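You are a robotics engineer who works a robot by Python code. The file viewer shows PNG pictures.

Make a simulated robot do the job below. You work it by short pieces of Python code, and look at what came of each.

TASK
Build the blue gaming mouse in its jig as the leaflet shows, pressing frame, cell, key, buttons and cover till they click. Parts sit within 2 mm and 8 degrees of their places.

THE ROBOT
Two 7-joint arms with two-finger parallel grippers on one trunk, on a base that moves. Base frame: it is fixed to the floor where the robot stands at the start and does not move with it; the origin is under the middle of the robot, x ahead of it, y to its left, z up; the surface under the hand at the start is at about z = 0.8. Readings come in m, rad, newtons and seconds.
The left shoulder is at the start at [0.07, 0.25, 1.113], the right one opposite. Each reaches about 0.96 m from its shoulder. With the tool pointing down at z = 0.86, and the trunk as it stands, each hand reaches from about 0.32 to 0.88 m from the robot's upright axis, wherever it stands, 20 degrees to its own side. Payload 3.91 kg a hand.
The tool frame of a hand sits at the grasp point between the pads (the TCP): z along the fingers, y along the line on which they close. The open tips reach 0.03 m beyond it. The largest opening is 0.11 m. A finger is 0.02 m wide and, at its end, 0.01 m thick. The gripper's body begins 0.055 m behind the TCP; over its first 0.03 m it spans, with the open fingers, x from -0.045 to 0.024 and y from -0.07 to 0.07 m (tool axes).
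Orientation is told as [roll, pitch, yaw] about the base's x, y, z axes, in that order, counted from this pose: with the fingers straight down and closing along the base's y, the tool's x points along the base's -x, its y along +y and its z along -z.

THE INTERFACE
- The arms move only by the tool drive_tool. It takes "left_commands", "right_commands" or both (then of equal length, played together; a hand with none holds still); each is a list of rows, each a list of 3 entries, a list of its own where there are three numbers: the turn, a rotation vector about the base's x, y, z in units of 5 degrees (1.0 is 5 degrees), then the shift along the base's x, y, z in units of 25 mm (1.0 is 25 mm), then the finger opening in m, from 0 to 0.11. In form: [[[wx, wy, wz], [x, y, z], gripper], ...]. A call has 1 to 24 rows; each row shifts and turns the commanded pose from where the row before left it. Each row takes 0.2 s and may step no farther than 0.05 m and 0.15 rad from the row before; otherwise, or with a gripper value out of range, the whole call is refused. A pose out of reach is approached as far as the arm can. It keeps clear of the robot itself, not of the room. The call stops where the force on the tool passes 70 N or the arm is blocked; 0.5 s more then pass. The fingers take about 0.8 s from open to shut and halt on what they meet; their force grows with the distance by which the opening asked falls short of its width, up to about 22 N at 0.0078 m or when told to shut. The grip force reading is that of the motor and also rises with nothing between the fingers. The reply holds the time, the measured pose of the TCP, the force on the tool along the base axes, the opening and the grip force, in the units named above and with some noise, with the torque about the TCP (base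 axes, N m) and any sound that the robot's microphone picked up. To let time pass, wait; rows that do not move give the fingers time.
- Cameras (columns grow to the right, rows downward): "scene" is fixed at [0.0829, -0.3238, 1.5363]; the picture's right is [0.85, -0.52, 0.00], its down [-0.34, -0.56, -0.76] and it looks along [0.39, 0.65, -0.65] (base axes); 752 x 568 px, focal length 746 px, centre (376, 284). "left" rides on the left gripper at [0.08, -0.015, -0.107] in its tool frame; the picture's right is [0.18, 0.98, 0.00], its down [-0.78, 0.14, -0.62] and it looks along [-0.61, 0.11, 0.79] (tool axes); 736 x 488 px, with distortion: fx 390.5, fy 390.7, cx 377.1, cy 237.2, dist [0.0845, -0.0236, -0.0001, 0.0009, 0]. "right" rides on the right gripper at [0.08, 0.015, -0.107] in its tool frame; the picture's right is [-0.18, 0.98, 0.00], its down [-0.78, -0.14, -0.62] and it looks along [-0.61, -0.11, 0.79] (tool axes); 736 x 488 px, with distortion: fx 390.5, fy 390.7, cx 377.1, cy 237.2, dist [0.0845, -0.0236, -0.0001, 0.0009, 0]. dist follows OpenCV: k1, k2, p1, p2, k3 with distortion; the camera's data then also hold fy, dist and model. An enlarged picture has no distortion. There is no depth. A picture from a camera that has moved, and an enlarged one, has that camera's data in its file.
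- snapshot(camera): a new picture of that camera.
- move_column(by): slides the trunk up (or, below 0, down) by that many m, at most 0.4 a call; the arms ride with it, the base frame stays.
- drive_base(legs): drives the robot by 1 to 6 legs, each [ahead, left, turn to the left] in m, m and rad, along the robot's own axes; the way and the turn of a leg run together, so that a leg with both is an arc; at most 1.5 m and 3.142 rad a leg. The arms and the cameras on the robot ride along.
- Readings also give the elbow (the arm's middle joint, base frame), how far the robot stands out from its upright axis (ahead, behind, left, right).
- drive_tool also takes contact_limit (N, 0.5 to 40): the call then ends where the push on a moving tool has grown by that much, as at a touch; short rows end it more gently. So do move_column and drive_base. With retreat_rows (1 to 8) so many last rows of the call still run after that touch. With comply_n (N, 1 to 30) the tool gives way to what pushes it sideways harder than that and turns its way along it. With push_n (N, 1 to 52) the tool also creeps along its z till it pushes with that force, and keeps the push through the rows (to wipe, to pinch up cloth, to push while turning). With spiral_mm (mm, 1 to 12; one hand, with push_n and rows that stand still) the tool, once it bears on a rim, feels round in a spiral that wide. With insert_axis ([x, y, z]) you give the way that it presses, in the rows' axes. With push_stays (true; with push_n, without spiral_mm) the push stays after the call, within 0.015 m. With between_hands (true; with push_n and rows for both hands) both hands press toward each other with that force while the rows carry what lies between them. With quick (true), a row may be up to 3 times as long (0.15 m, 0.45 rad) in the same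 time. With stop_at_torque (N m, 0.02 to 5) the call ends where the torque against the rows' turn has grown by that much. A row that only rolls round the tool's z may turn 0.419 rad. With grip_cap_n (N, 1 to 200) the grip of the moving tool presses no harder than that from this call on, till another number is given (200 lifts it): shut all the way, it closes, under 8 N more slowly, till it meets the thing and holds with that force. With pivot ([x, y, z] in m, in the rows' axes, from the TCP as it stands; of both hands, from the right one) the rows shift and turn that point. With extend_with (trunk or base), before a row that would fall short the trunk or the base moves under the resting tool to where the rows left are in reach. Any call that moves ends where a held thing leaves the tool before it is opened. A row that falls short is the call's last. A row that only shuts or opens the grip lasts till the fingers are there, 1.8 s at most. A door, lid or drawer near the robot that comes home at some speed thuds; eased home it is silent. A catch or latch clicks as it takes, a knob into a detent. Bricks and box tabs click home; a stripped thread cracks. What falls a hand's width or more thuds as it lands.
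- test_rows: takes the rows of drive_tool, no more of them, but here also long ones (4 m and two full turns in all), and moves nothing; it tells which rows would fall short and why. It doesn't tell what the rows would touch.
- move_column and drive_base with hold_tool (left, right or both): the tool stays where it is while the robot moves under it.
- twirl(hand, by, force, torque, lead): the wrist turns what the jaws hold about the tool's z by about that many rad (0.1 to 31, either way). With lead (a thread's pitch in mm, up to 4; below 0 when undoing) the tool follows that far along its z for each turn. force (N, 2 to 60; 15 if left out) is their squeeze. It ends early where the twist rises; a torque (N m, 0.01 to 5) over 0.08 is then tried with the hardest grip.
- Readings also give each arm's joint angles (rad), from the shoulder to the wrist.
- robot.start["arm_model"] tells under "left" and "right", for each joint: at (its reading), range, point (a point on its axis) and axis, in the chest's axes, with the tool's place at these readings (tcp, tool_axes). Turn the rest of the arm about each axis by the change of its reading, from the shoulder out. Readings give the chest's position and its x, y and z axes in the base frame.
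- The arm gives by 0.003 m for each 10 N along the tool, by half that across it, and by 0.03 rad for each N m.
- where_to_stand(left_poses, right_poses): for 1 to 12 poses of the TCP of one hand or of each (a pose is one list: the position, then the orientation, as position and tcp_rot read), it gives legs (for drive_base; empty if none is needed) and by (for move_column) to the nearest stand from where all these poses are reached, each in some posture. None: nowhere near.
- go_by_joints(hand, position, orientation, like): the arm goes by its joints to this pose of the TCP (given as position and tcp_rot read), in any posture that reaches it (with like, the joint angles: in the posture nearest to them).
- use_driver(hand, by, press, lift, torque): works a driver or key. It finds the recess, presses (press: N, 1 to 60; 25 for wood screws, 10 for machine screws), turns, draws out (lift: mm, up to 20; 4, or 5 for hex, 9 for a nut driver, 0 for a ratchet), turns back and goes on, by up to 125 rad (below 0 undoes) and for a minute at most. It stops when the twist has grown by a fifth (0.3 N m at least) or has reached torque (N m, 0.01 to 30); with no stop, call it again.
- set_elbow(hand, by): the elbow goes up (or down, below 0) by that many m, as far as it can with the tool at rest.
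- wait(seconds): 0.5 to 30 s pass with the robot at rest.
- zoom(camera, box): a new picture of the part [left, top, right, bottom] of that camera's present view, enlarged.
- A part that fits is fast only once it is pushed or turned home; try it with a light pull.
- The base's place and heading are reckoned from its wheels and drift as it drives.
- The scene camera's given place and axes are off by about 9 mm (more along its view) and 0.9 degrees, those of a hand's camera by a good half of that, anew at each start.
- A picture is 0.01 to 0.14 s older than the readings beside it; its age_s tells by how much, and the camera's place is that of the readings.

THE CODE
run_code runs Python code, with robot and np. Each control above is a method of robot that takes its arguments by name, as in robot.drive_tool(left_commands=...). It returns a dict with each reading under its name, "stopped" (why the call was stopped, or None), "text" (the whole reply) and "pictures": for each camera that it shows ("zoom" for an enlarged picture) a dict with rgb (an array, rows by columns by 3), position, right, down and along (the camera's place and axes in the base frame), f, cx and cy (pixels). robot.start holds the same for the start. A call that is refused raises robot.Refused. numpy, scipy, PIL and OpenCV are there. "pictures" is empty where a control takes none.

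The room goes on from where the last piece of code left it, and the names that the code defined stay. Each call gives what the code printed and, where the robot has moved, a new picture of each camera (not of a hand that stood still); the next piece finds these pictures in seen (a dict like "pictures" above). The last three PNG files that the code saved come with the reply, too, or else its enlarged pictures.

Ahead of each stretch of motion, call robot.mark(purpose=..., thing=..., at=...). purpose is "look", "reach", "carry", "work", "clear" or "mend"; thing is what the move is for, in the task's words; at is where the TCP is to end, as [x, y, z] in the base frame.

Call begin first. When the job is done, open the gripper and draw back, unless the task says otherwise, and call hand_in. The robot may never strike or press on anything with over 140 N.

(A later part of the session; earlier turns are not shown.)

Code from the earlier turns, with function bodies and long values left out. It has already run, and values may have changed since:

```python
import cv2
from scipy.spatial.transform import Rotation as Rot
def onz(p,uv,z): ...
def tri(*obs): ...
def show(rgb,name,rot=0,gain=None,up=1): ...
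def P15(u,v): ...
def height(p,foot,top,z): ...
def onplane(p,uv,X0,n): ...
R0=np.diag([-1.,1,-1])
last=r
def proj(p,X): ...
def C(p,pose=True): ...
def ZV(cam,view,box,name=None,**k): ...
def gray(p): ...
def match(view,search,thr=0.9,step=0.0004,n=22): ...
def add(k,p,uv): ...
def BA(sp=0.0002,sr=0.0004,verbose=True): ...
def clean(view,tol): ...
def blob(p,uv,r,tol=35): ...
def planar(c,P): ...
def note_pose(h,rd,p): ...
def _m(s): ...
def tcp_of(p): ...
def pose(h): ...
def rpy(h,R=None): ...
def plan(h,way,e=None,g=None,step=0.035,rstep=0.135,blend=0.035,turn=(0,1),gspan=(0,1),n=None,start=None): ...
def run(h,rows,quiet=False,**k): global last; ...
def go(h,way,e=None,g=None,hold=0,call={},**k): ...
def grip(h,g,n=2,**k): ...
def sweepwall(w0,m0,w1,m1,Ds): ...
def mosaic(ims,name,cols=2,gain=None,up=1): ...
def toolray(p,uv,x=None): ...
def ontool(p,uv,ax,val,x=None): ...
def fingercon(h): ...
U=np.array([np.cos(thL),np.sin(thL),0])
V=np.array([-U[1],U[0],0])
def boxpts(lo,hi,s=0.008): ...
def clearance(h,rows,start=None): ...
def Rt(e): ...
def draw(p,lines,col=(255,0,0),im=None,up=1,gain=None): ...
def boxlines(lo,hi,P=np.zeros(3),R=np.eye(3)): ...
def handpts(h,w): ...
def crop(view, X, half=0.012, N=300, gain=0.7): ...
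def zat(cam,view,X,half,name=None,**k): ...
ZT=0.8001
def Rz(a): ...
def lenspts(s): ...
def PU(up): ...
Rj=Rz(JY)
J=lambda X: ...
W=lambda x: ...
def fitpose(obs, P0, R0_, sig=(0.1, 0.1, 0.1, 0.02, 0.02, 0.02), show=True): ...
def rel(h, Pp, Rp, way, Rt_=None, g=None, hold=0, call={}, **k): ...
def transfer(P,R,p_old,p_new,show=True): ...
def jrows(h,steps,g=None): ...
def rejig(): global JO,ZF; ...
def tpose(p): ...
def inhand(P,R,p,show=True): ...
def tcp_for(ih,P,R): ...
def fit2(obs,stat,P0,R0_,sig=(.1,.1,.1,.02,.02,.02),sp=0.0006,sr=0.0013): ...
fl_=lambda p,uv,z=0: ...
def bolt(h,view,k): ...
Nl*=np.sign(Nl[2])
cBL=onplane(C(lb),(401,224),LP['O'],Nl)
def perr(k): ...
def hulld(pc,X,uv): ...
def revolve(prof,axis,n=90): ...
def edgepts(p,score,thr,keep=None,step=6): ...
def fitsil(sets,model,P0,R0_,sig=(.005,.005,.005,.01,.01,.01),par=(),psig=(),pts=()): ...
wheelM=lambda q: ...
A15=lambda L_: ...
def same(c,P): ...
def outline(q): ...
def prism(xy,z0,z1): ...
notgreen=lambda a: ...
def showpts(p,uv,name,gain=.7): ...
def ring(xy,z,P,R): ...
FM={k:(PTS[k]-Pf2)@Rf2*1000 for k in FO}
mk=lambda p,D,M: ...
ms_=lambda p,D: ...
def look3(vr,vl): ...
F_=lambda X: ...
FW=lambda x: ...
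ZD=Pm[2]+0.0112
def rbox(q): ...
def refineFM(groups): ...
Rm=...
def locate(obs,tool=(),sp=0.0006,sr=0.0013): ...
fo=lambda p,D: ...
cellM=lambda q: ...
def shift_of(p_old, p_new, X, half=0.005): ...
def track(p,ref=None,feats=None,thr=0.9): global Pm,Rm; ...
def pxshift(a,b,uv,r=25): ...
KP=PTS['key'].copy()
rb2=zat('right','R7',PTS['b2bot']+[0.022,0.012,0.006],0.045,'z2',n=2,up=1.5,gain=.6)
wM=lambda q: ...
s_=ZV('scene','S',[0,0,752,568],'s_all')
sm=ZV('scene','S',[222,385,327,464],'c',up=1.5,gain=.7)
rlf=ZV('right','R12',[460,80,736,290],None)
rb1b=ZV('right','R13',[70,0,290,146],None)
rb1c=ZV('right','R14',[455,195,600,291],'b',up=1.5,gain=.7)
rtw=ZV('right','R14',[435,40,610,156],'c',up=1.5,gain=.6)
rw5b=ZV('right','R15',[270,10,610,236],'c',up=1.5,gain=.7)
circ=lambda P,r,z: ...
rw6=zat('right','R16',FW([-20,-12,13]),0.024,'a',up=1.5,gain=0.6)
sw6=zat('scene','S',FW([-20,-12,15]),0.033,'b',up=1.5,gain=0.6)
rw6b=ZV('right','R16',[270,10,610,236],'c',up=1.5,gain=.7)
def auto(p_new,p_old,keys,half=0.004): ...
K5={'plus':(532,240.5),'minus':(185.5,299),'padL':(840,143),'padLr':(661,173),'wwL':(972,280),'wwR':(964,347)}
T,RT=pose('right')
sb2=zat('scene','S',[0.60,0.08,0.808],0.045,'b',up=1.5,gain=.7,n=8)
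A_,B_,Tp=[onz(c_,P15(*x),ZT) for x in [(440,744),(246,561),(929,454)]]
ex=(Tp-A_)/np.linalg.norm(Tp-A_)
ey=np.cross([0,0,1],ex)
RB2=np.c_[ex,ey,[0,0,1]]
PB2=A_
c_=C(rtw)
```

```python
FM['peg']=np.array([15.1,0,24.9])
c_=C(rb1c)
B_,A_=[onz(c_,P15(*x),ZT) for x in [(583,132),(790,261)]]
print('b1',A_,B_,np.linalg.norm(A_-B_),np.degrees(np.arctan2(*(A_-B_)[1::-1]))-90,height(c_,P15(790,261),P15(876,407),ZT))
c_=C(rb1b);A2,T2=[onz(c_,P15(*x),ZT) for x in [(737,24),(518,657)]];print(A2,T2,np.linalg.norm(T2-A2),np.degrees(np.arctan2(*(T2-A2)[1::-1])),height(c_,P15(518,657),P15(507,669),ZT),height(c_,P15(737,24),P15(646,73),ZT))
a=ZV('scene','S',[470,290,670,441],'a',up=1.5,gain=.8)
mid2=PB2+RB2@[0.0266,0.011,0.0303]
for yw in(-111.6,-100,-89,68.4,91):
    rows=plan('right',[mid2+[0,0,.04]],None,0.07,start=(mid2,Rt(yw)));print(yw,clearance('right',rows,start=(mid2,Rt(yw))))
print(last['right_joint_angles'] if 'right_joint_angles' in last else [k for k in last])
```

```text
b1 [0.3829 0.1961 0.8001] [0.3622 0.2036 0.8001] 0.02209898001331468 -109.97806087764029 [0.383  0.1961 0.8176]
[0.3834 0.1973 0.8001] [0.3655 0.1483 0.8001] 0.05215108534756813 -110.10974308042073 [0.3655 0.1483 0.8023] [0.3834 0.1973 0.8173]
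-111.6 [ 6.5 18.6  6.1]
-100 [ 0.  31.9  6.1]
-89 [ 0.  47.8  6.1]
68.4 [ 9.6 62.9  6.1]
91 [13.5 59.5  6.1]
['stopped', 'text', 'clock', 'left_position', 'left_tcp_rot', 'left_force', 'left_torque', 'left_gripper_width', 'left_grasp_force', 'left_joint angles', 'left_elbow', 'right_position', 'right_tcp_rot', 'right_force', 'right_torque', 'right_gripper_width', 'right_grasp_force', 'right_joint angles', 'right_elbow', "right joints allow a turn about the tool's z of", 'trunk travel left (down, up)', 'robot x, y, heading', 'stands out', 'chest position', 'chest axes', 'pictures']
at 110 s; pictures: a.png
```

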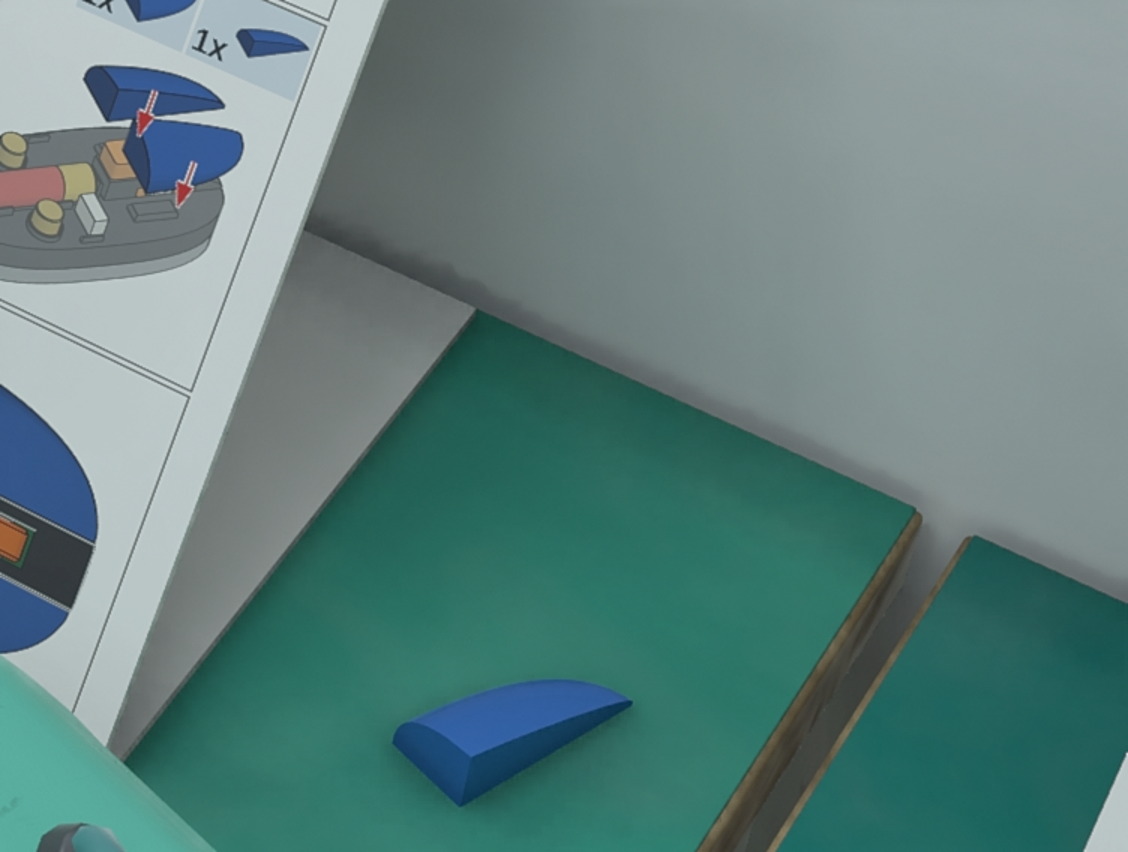

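```python
def eul(R,near):
    e=Rot.from_matrix(R@R0).as_euler('xyz',degrees=True);e[2]+=360*round((near-e[2])/360);return e
Rxy=lambda a,b:Rot.from_euler('xy',[a,b],degrees=True).as_matrix()
RG2=Rxy(3,1)@Rt(90)      # tool in the left button's axes
Rh=RB2@RG2;eB2=eul(Rh,-269);print(eB2)
tip=PB2+RB2@[0.0266,0.0107,0.008];tgB2=tip-Rh@[0,0,0.03]
T,RT=pose('right')
UVp=lambda u,v,z:U*u+V*v+np.array([0,0,z])
print(T@U,T@V,tgB2@U,tgB2@V)
wayB=[T+Rj@[0.0004,-0.001,0.06],UVp(0.40,-0.12,0.92),tgB2+Rj@[0,-0.004,0.05],tgB2]
kwB=dict(turn=(0.09,0.66),gspan=(0.4,0.7),blend=0.03)
rows=plan('right',wayB,eB2,0.068,**kwB)
print(len(rows),clearance('right',rows))
def merge(rows,k=2):
    out=[]
    for i in range(0,len(rows),k):
        R=Rot.identity();t=np.zeros(3)
        for w,s,g in rows[i:i+k]: R=Rot.from_rotvec(np.array(w)*5,degrees=True)*R;t+=s
        out.append([[float(v) for v in R.as_rotvec(degrees=True)/5],[float(v) for v in t],g])
    return out
print(robot.test_rows(right_commands=merge(rows))['text'])
# and on to the mouse
Rh2=Rm@RG2;tg2=FW([8.1+26.6,7.3+10.7,12])-Rh2@[0,0,0.03]
ext=[[[float(v) for v in Rot.from_matrix(Rh2@Rh.T).as_rotvec(degrees=True)/5],[float(v) for v in (tg2-tgB2)/.025],0.05]]
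print(robot.test_rows(right_commands=merge(rows)+ext)['text'])
print(last['right_joint angles'],[j['range'] for j in robot.start['arm_model']['right']['joints']] if 'joints' in robot.start['arm_model']['right'] else robot.start['arm_model']['right'].keys())
```

```text
[   1.0014   -2.9995 -269.0955]
0.3333204593984571 0.11217895836666449 0.5891321731557424 -0.1455820163975745
34 [19.7 59.7  8.8]
every row is in reach
every row is in reach
[1.398, -0.22, -1.583, 1.569, -1.74, 1.595, -0.161] dict_keys(['at', 'range', 'point', 'axis', 'slides', 'tcp', 'tool_axes'])
at 110 s; pictures: scene
```

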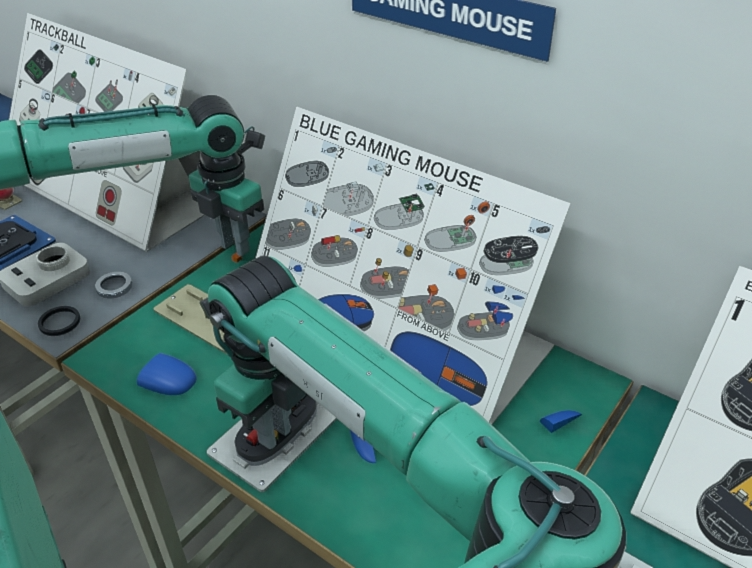

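```python
Xn=onz(C(s_),(633,512),ZT);print(Xn@U,Xn@V)
assert Xn@V<-0.29
robot.mark(purpose='reach',thing='left button',at=[float(v) for v in tgB2-[0,0,0.008]])
go('right',wayB,eB2,0.068,**kwB)
sm=ZV('scene','S',[222,385,327,464],'c',up=1.5,gain=.7);track(sm)
rb3=zat('right','R18',PB2+RB2@[.0266,.008,.008],0.05,'a',up=1.5,gain=.7)
k1=zat('left','L37',KP-[0,0,.004],0.02,'b',up=1.5,gain=.7)
```

```text
0.5123223745213683 -0.27149638059383957
Traceback (most recent call last):
  File "code124", line 2, in <module>
    assert Xn@V<-0.29
           ^^^^^^^^^^
AssertionError
at 110 s; pictures: none, as the robot has not moved
```

```python
a=ZV('scene','S',[560,250,752,530],'a',up=1.5)
Xt=onplane(C(s_),(740,268),Xn,V);print(Xt@U,Xt[2],np.degrees(np.arctan2(Xt[2]-ZT,(Xt-Xn)@U)))
upn=(Xt-Xn)/np.linalg.norm(Xt-Xn);Nn=np.cross(upn,V);Nn*=np.sign(Nn@U)
def clear2(h,rows,start=None):
    P,R=start or pose(h);out=[]
    for w,t,g in rows:
        hp_=handpts(h,g)
        for k in range(3):
            P=P+np.array(t)*.025/3;R=Rot.from_rotvec(np.array(w)*5/3,degrees=True).as_matrix()@R
            Y=(P+hp_@R.T-Xn)@np.c_[-V,upn,Nn]
            d=np.linalg.norm(np.maximum(0,np.maximum(-Y,Y-[.42,.31,0.005])),axis=1);out.append((d.min(),*hp_[d.argmin()]))
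    out=np.array(out);return np.round(out[out[:,0].argmin()]*1000,1),out[:,0].argmin()/3,np.round(out[-1]*1000,1)
print(clear2('right',rows))
for vv,tn in[(-0.10,0.66),(-0.11,.7),(-0.10,.72)]:
  for dv in(0,0.004):
    w_=[wayB[0],UVp(0.40,vv,0.92),tgB2+Rj@[0,dv,0.045],tgB2];r_=plan('right',w_,eB2,0.068,turn=(0.09,tn),gspan=(0.4,0.7),blend=0.03)
    print(vv,tn,dv,len(r_),clearance('right',r_),clear2('right',r_))
```

```text
0.6445284714436651 1.0709050790615413 63.9785307703805
(array([ 18.9, 110. ,  -7. , -85. ]), np.float64(33.666666666666664), array([ 18.9, 110. ,  -7. , -85. ]))
-0.1 0.66 0 34 [17.9 59.7  8.8] (array([ 18.9, 110. ,  -7. , -85. ]), np.float64(33.666666666666664), array([ 18.9, 110. ,  -7. , -85. ]))
-0.1 0.66 0.004 34 [15.8 59.7  8.8] (array([ 18.9, 110. ,  -7. , -85. ]), np.float64(33.666666666666664), array([ 18.9, 110. ,  -7. , -85. ]))
-0.11 0.7 0 33 [18.1 59.7  8.8] (array([ 18.9, 110. ,  -7. , -85. ]), np.float64(32.666666666666664), array([ 18.9, 110. ,  -7. , -85. ]))
-0.11 0.7 0.004 33 [16.  59.7  8.8] (array([ 18.9, 110. ,  -7. , -85. ]), np.float64(32.666666666666664), array([ 18.9, 110. ,  -7. , -85. ]))
-0.1 0.72 0 33 [17.9 59.7  8.8] (array([ 18.9, 110. ,  -7. , -85. ]), np.float64(32.666666666666664), array([ 18.9, 110. ,  -7. , -85. ]))
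-0.1 0.72 0.004 33 [15.8 59.7  8.8] (array([ 18.9, 110. ,  -7. , -85. ]), np.float64(32.666666666666664), array([ 18.9, 110. ,  -7. , -85. ]))
at 110 s; pictures: a.png
```

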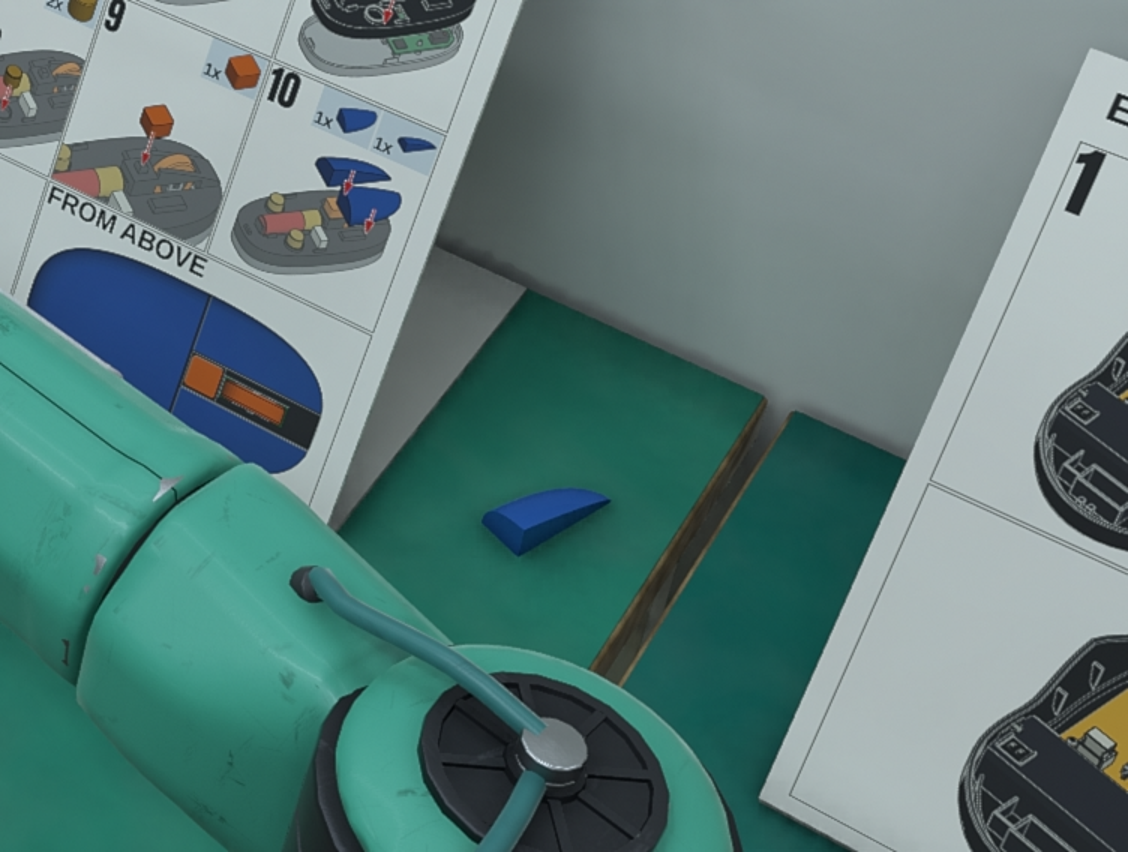

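```python
robot.mark(purpose='reach',thing='left button',at=[float(v) for v in tgB2-[0,0,0.008]])
go('right',wayB,eB2,0.068,**kwB)
sm=ZV('scene','S',[222,385,327,464],'c',up=1.5,gain=.7);track(sm)
rb3=zat('right','R18',PB2+RB2@[.0266,.008,.008],0.05,'a',up=1.5,gain=.7)
k1=zat('left','L37',KP-[0,0,.004],0.02,'b',up=1.5,gain=.7)
```

```text
right [0.6012 0.0763 0.8374] [   1.65   -3.1  -268.98] F [-0.2, 0.0, -0.1] T [-0.02, -0.04, -0.03] w 0.0674 gf 0.1 stop None {"right joints allow a turn about the tool's z of": [0.698, -5.236]}
mouse [-17.12  -0.59   6.4 ] 1.03 n 8 res 0.12
at 118 s; pictures: scene, right, c.png, a.png, b.png
```

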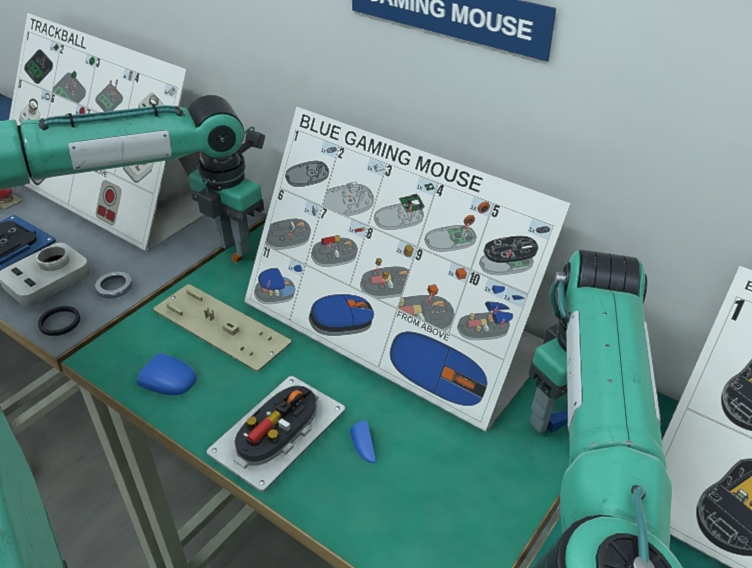

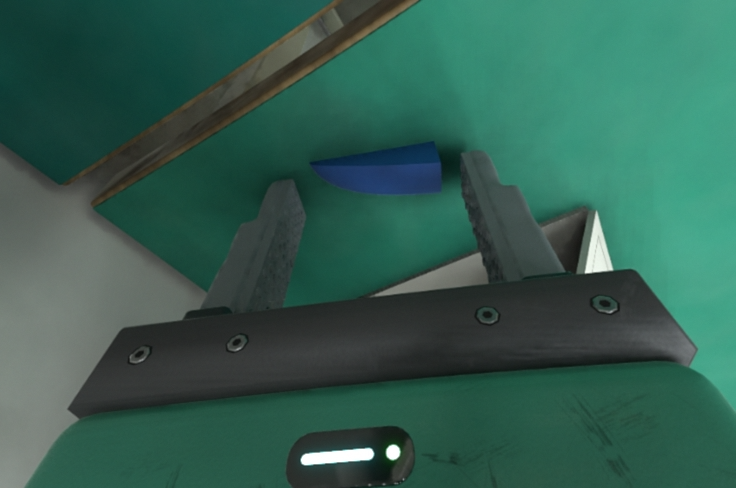

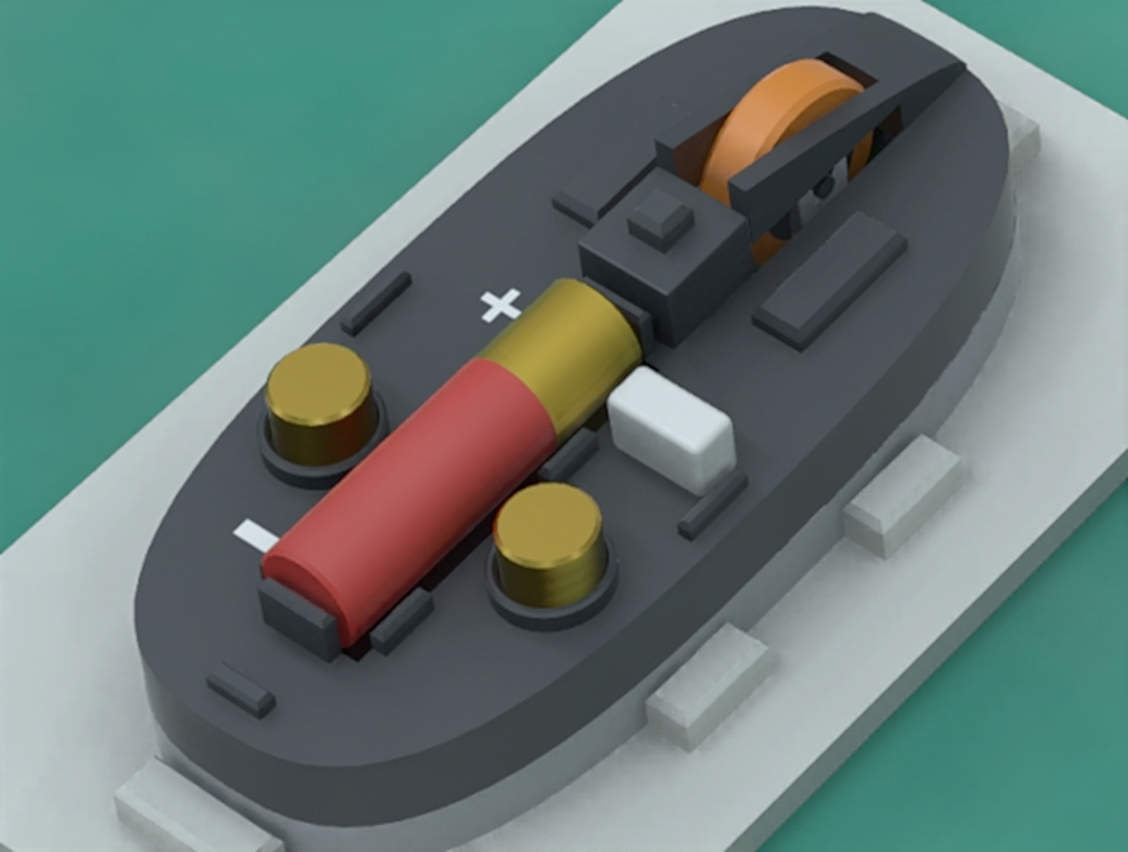

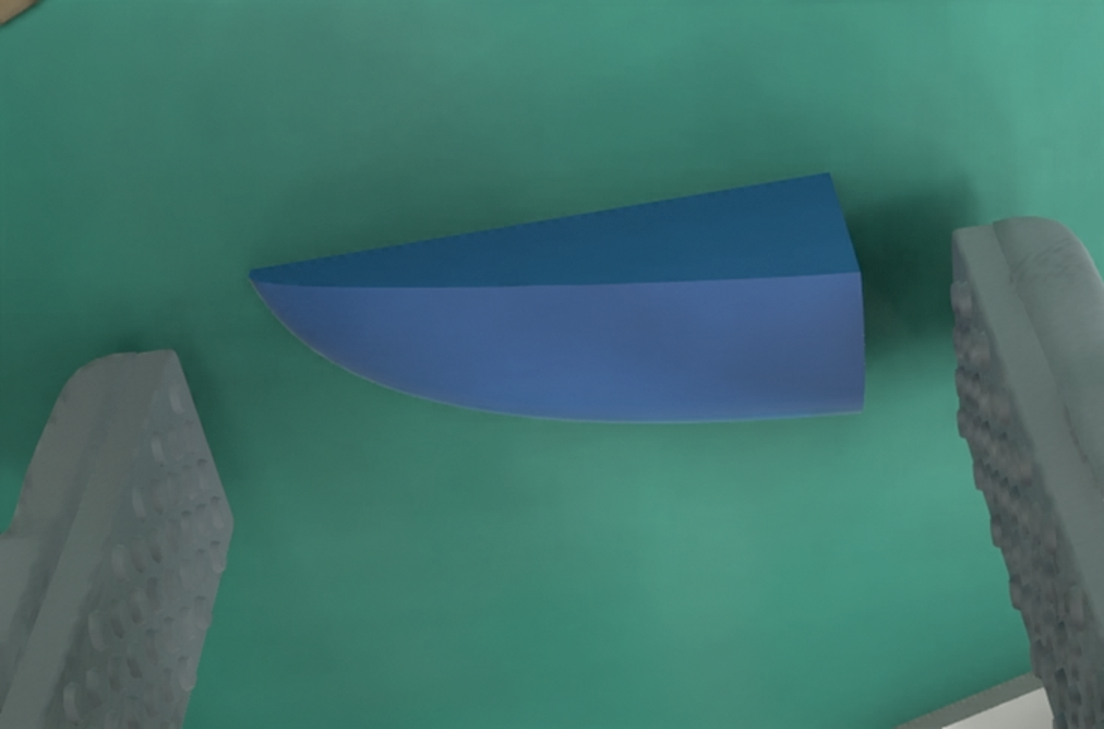

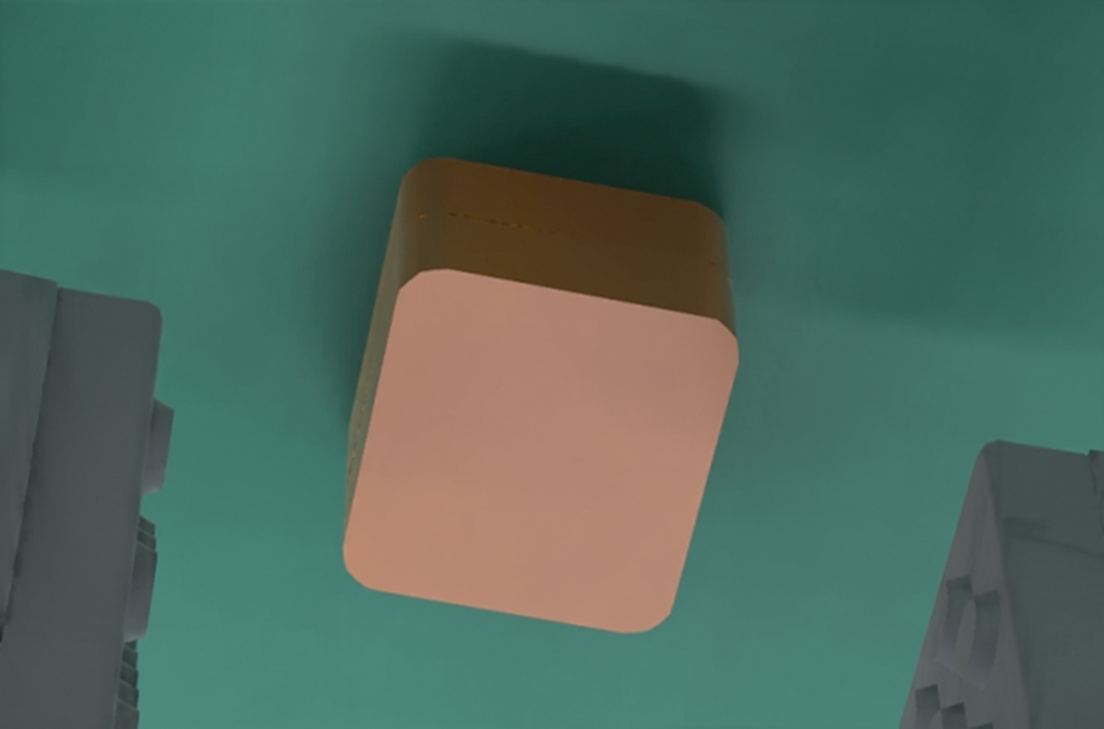

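```python
sk1=zat('scene','S',KP-[0,0,.004],0.02,'a',up=1.5,gain=.7,n=6)
def rrect(hx,hy,r,n=6):
    return np.vstack([np.c_[sx*(hx-r)+r*np.cos(a0+np.linspace(0,np.pi/2,n)),sy*(hy-r)+r*np.sin(a0+np.linspace(0,np.pi/2,n))] for sx,sy,a0 in[(1,1,0),(-1,1,np.pi/2),(-1,-1,np.pi),(1,-1,1.5*np.pi)]])
kM=lambda q:prism(rrect(q[0],q[1],q[3]),0,q[2])
uvk=A15([(440,157),(500,166),(600,184),(690,201),(712,208),(725,224),(732,290),(739,355),(722,425),(700,510),(675,608),(657,628),(630,634),(550,620),(450,602),(370,588),(350,574),(343,552),(349,440),(370,335),(400,190),(415,165)])
uvs=edgepts(sk1,lambda a:a[...,0]-a[...,1],-10,step=4)
Pk,Rk=fitsil([(k1,uvk),(sk1,uvs)],kM,np.r_[KP[:2],ZT],Rz(20),sig=(.001,.001,.1,.01,.01,.002),par=(6.6,6.1,8,2),psig=(1,1,2,1));print(Pk)
KQ=fitsil.par
im=draw(k1,[Pk+np.c_[rrect(*KQ[[0,1,3]]),np.full(24,z)]@Rk.T/1000 for z in(0,KQ[2])],up=1.5,gain=.7);show(im,'b')
im=draw(sk1,[Pk+np.c_[rrect(*KQ[[0,1,3]]),np.full(24,z)]@Rk.T/1000 for z in(0,KQ[2])],up=1.5,gain=.7);show(im,'c')
inhand(Pk,Rk,k1)
```

```text
sil J [195.72 301.62   3.63] rpy [ 0.06  0.28 -6.18] par [21.65  8.84 12.64 -0.  ] n 349 med/max [2.39 9.71]
[0.3757 0.6128 0.8105]
in hand [-10.92  -6.37  40.62] [  0.11   0.58 173.72]
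at 118 s; pictures: a.png, b.png, c.png
```

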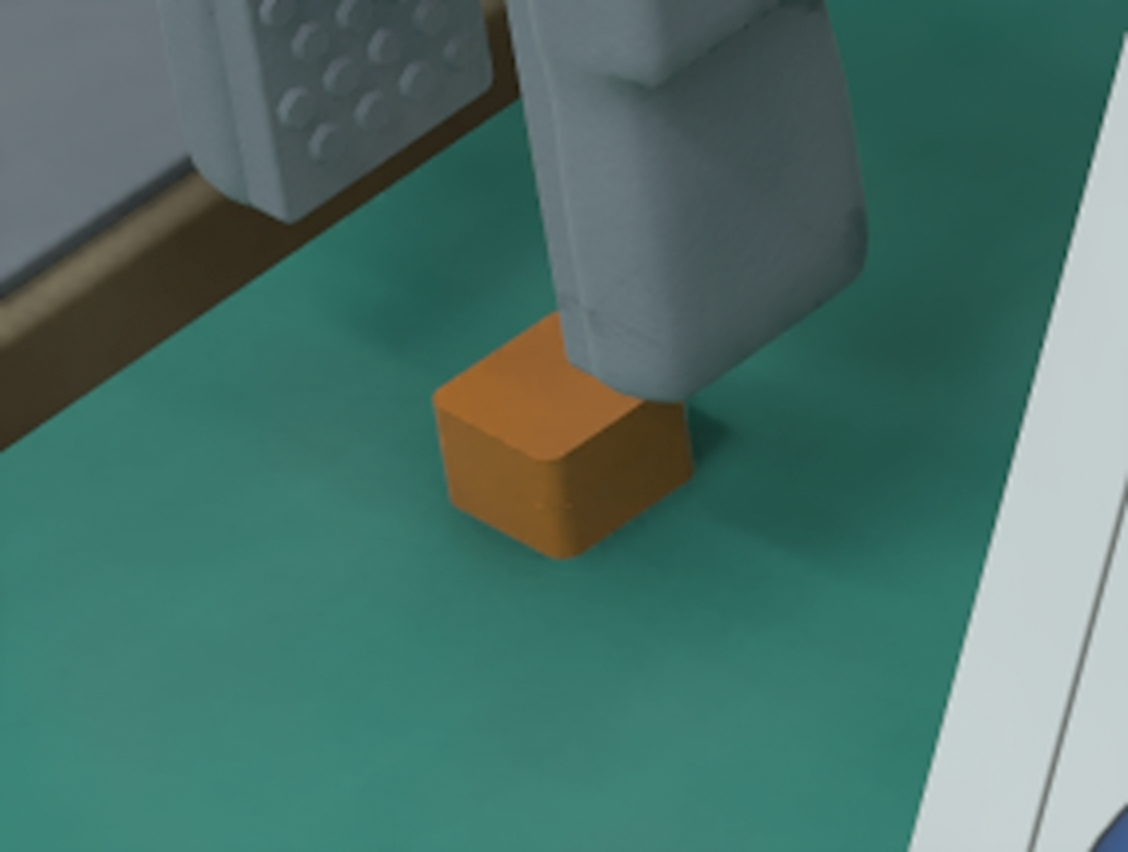

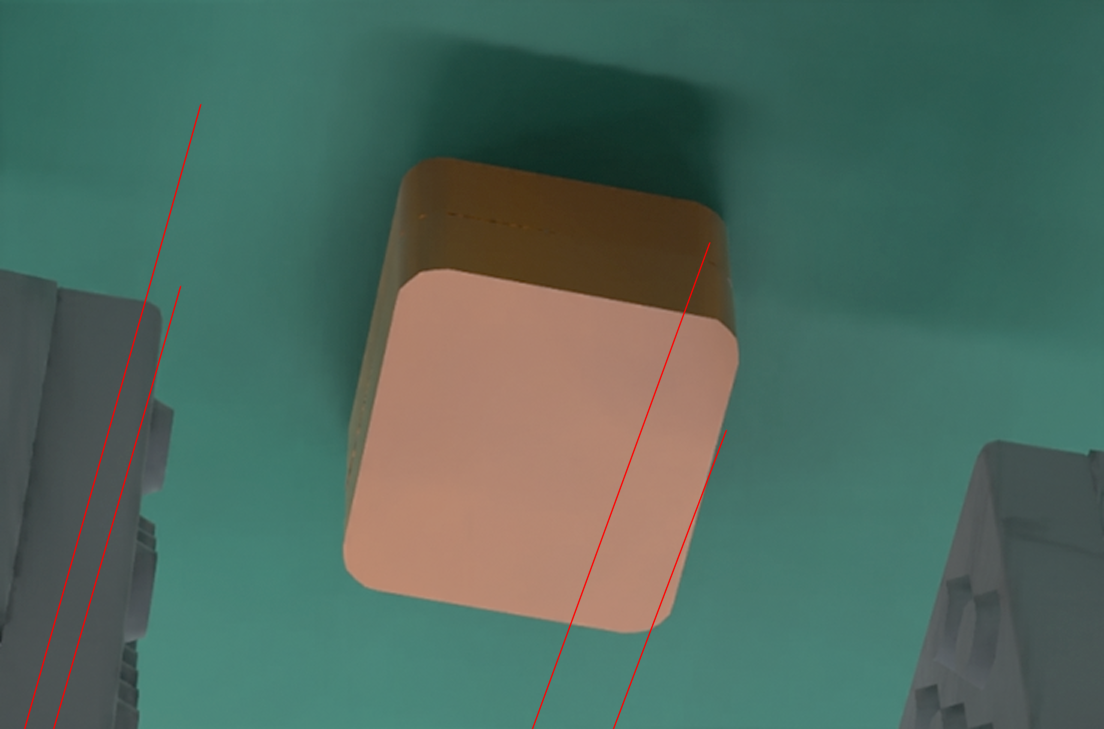

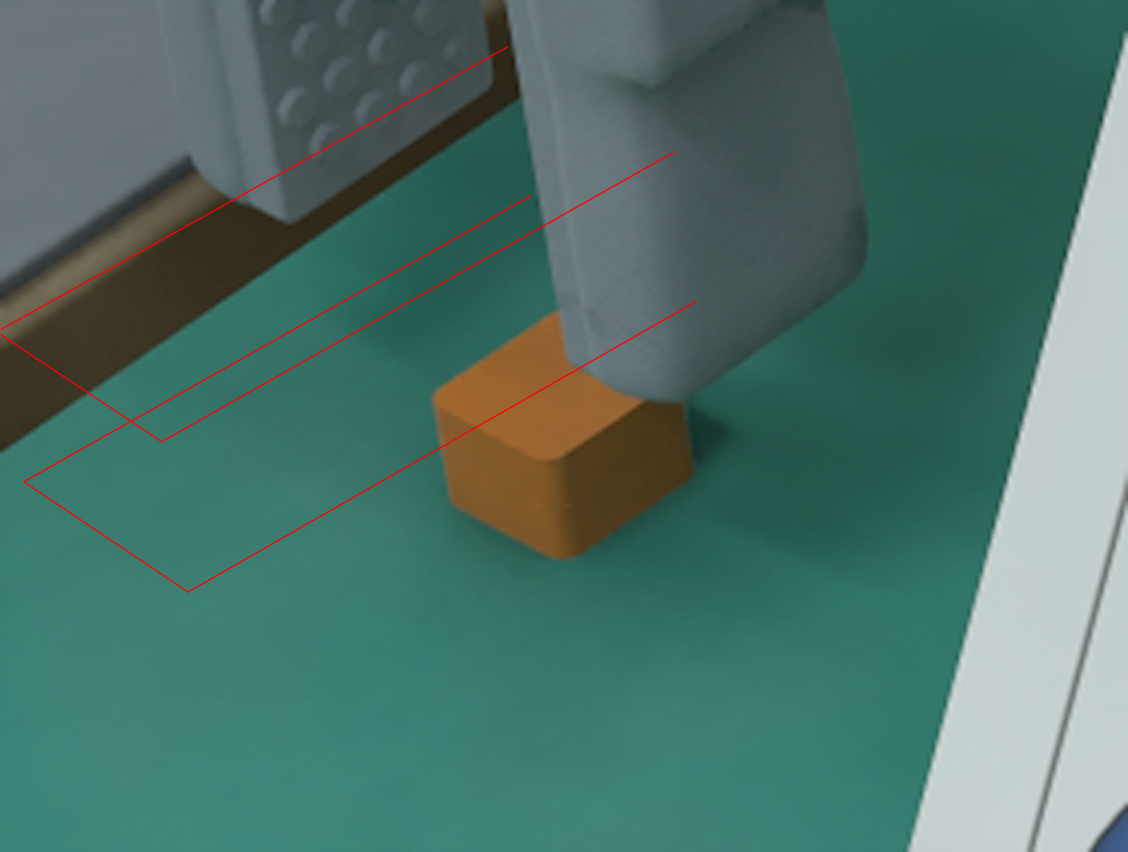

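```python
uvs=A15([(550,315),(500,349),(445,386),(433,401),(441,450),(450,500),(500,530),(545,555),(562,559),(582,552),(640,513),(686,482),(693,470),(688,430)])
Ps,Rs=fitsil([(sk1,uvs)],kM,np.r_[KP[:2],ZT],Rz(20),sig=(.001,.001,.1,.01,.01,.0001),par=(6.6,6.1,8,1.8),psig=(1,1,2,.1))
Pk,Rk=fitsil([(k1,uvk)],kM,np.r_[KP[:2],ZT],Rz(20),sig=(.001,.001,.1,.01,.01,.0001),par=(6.6,6.1,8,2),psig=(1,1,2,1))
inhand(Pk,Rk,k1)
Pk,Rk=fitsil([(k1,uvk),(sk1,uvs)],kM,np.r_[KP[:2],ZT],Rz(20),sig=(.001,.001,.1,.01,.01,.002),par=(6.6,6.1,8,2),psig=(1,1,2,1));print(Pk)
KQ=fitsil.par
im=draw(k1,[Pk+np.c_[rrect(*KQ[[0,1,3]]),np.full(24,z)]@Rk.T/1000 for z in(0,KQ[2])],up=1.5,gain=.7);show(im,'b')
inhand(Pk,Rk,k1)
print(F_(tri((C(rtw),P15(207,427)),(C(sm),P15(630,228)))[0]),F_(onz(C(rtw),P15(207,427),FW([0,0,20.5])[2])),F_(onz(C(rtw),P15(297,415),FW([0,0,20.5])[2])),F_(onz(C(sm),P15(662,251),FW([0,0,20.5])[2])),F_(onz(C(sm),P15(693,225),FW([0,0,20.5])[2])))
a=ZV('scene','S',[295,280,390,352],'a',up=1.5,gain=.8)
```

```text
sil J [205.56 293.48  -6.8 ] rpy [ 0.   -0.   -0.96] par [6.61 6.1  8.32 1.79] n 14 med/max [0.02 0.06]
sil J [206.14 294.4   -6.8 ] rpy [-0.    0.   -0.85] par [6.49 6.05 8.78 1.49] n 22 med/max [0.02 0.06]
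in hand [-0.56  0.85 51.12] [  0.07   0.29 179.05]
sil J [205.81 294.21  -7.33] rpy [-0.    0.   -0.71] par [6.6  6.1  8.37 1.65] n 36 med/max [0.11 0.33]
[0.3877 0.6096 0.7996]
in hand [-0.9   1.04 51.65] [  0.07   0.29 179.19]
[12.4   2.94 21.46] [12.39  2.64 20.49] [17.79  2.49 20.49] [12.68 -1.82 20.49] [17.74 -2.16 20.48]
at 118 s; pictures: b.png, a.png
```

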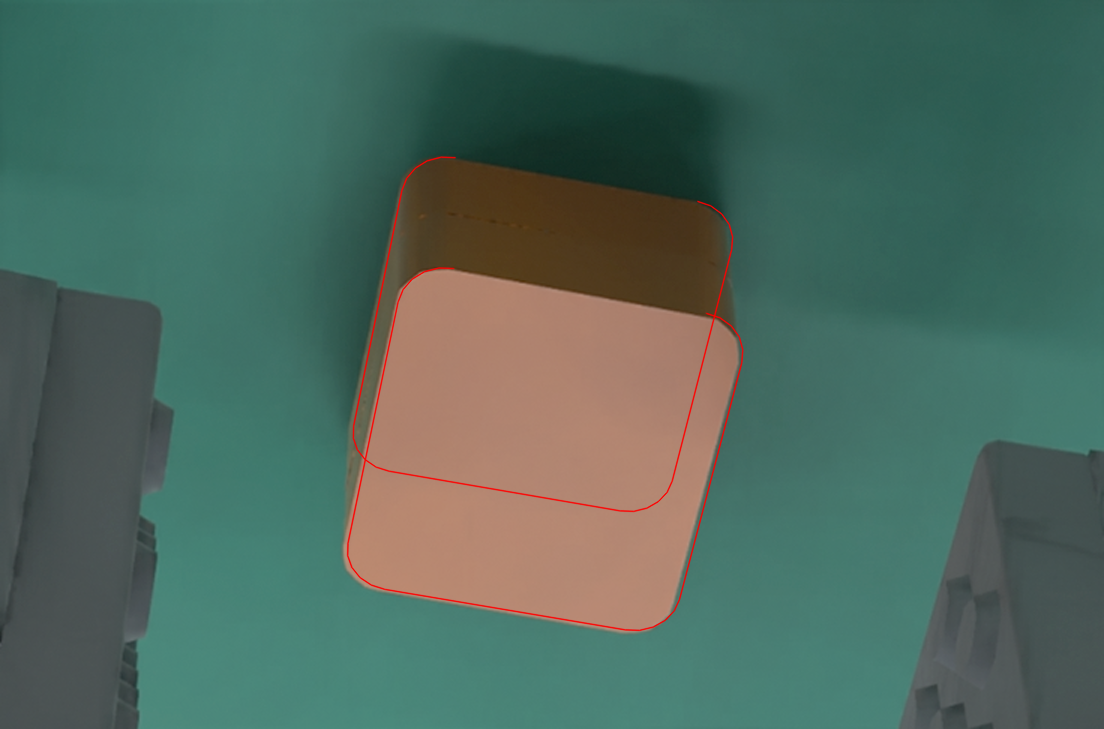

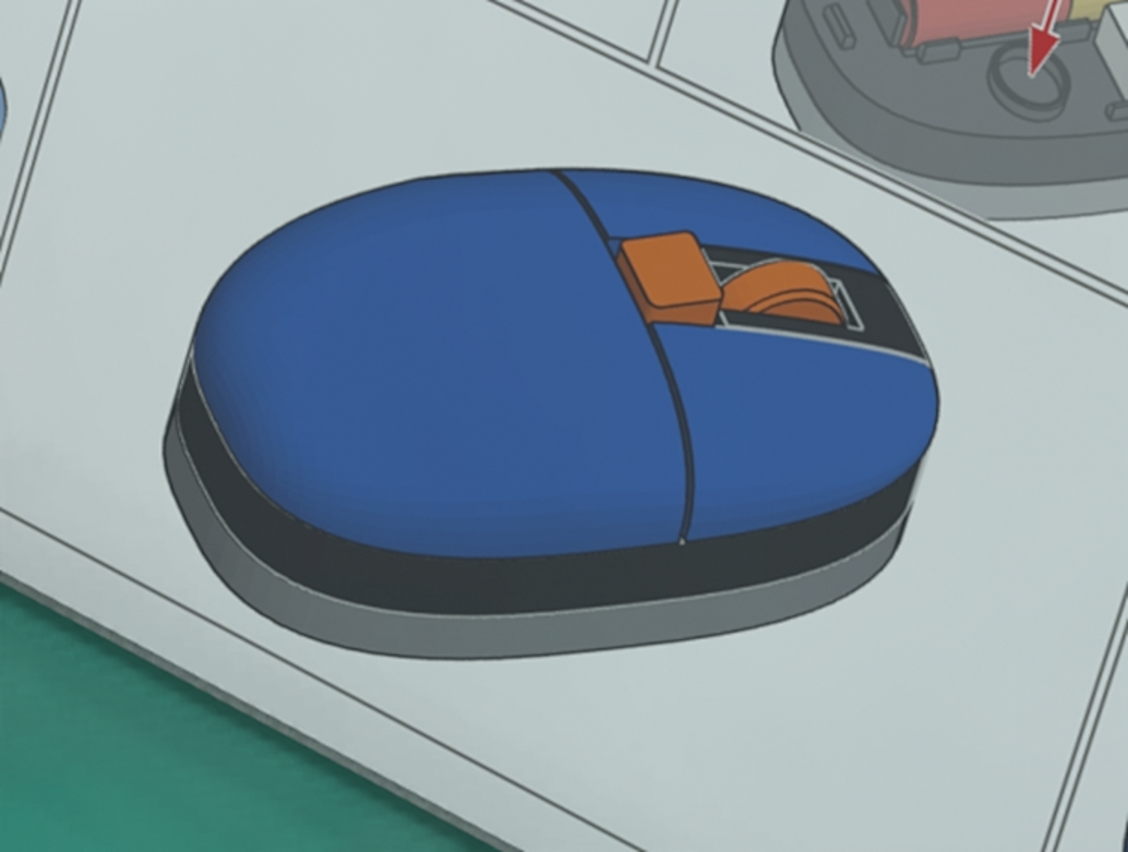

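```python
Lp=lambda x:onplane(C(rlf),P15(*x),cBL,Nl)
print('leaflet key len/wid',np.linalg.norm(Lp((462,163))-Lp((440,313))),np.linalg.norm(Lp((388,218))-Lp((513,260))))
KQ=np.array([6.52,6.06,8.6,1.52])
T,RT=pose('left')
robot.mark(purpose='reach',thing='key',at=[float(v) for v in T+Rj@[-.0043,-.0009,-.0192]])
run('left',jrows('left',[(-2.8,-0.6,-9,-0.5),(-1.3,-0.3,-6.5,-0.35),(-0.2,0,-3.7)],0.021))
grip('left',0.0,1,grip_cap_n=200)
k2=zat('left','L38',Pk+[0,0,.004],0.02,'a',up=1.5,gain=.7)
sk2=zat('scene','S',Pk+[0,0,.004],0.02,'b',up=1.5,gain=.7,n=5)
```

```text
leaflet key len/wid 0.014927543085574285 0.013603726805761465
left [0.3856 0.6078 0.832 ] [   0.09    0.14 -159.35] F [-0.4, -0.2, -0.1] T [-0.02, -0.01, 0.03] w 0.0208 gf 0.0 stop None {"left joints allow a turn about the tool's z of": [0.349, -5.585]}
left [0.3848 0.6088 0.8328] [   0.07    0.1  -159.3 ] F [0.7, 0.7, 0.6] T [0.03, -0.01, -0.01] w 0.0117 gf 22.6 stop None {'left_mean force': [-0.08, 0.12, 0.21], 'right_mean force': [-0.28, 0.03, 0.25], "left joints allow a turn about the tool's z of": [0.349, -5.585]}
at 119 s; pictures: scene, left, a.png, b.png
```

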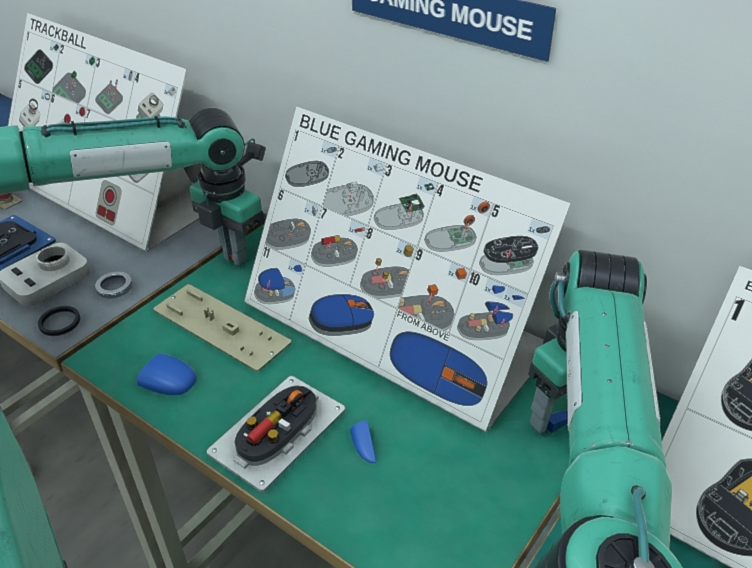

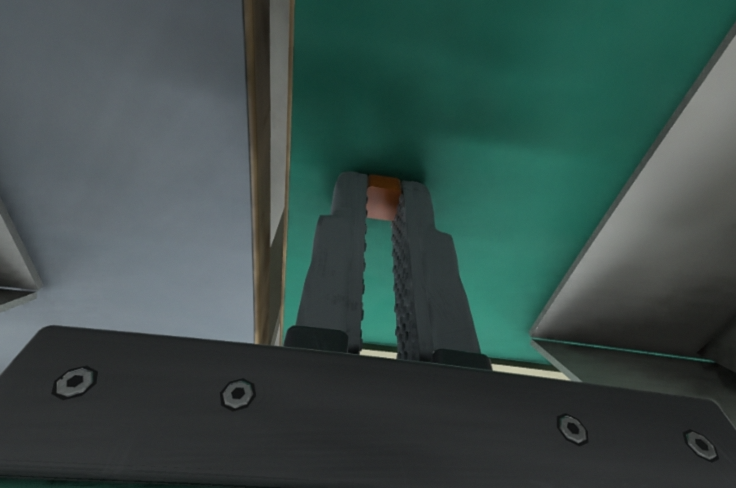

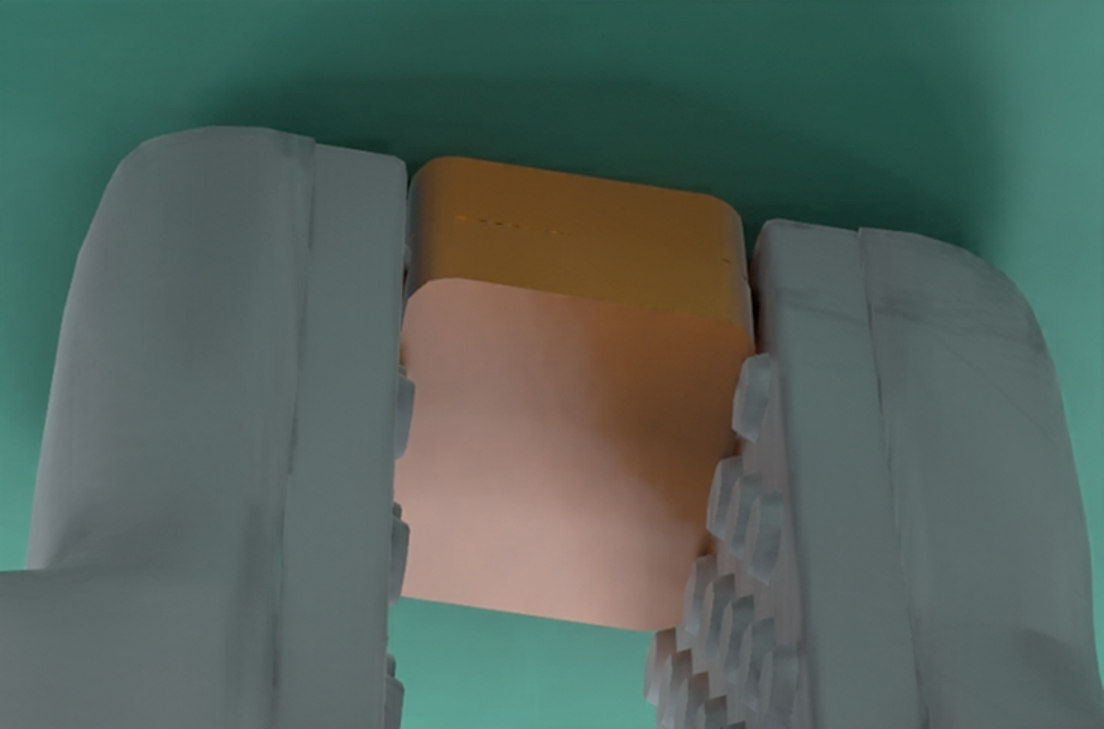

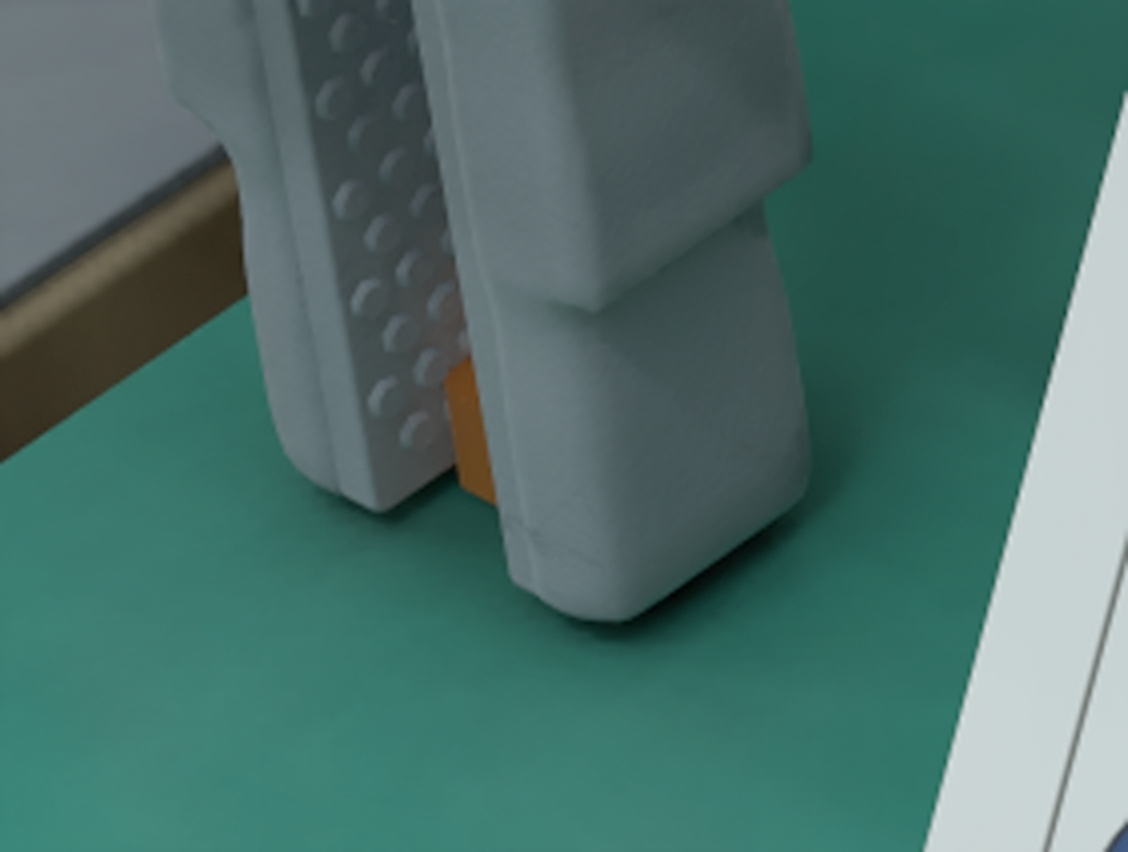

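```python
uvk2=A15([(412,180),(428,162),(450,156),(520,166),(600,179),(705,194),(727,202),(742,220),(748,280),(754,340),(410,598),(500,611),(580,622),(650,631)])
Pk,Rk=fitsil([(k2,uvk2)],kM,np.r_[Pk[:2],ZT],Rz(20.6),sig=(.002,.002,.1,.01,.01,.0006),par=KQ,psig=(.03,.03,.1,.05))
ihk=inhand(Pk,Rk,k2)
TK=FW([15.1,0,20.5]);tg,Rh=tcp_for(ihk,TK+[0,0,0.011],Rm);eK=eul(Rh,-159);print(eK)
T,RT=pose('left')
wayK=[T+[0,0,0.055]-U*0.012,UVp(0.42,T@V,0.895),tg+[0,0,0.022],tg]
rows=plan('left',wayK,eK,blend=0.05);cl=clearance('left',rows);print(len(rows),cl)
assert cl[0]>20 and cl[1]>12
robot.mark(purpose='carry',thing='key',at=[float(v) for v in tg-[0,0,0.011]])
go('left',wayK,eK,blend=0.05)
k3=zat('left','L39',FW([17,0,27]),0.028,'a',up=1.5,gain=.55)
sk3=zat('scene','S',FW([15,0,25]),0.03,'b',up=1.5,gain=.6,n=5)
k3b=zat('left','L39',FW([15,0,11]),0.07,'c',up=1.5,gain=.55)
```

```text
sil J [205.86 294.37  -5.73] rpy [ 0.   -0.    0.12] par [6.54 6.07 8.67 1.51] n 14 med/max [0.04 0.07]
in hand [ 2.98  0.16 31.61] [   0.07    0.1  -179.46]
[   0.0948    0.1475 -158.397 ]
16 [32.5 22.8 10.7]
left [0.2989 0.2597 0.8763] [  -0.12    0.32 -158.38] F [0.9, -0.8, 0.0] T [0.0, -0.02, 0.01] w 0.0117 gf 21.8 stop None {"left joints allow a turn about the tool's z of": [1.396, -4.538]}
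at 123 s; pictures: scene, left, a.png, b.png, c.png
```

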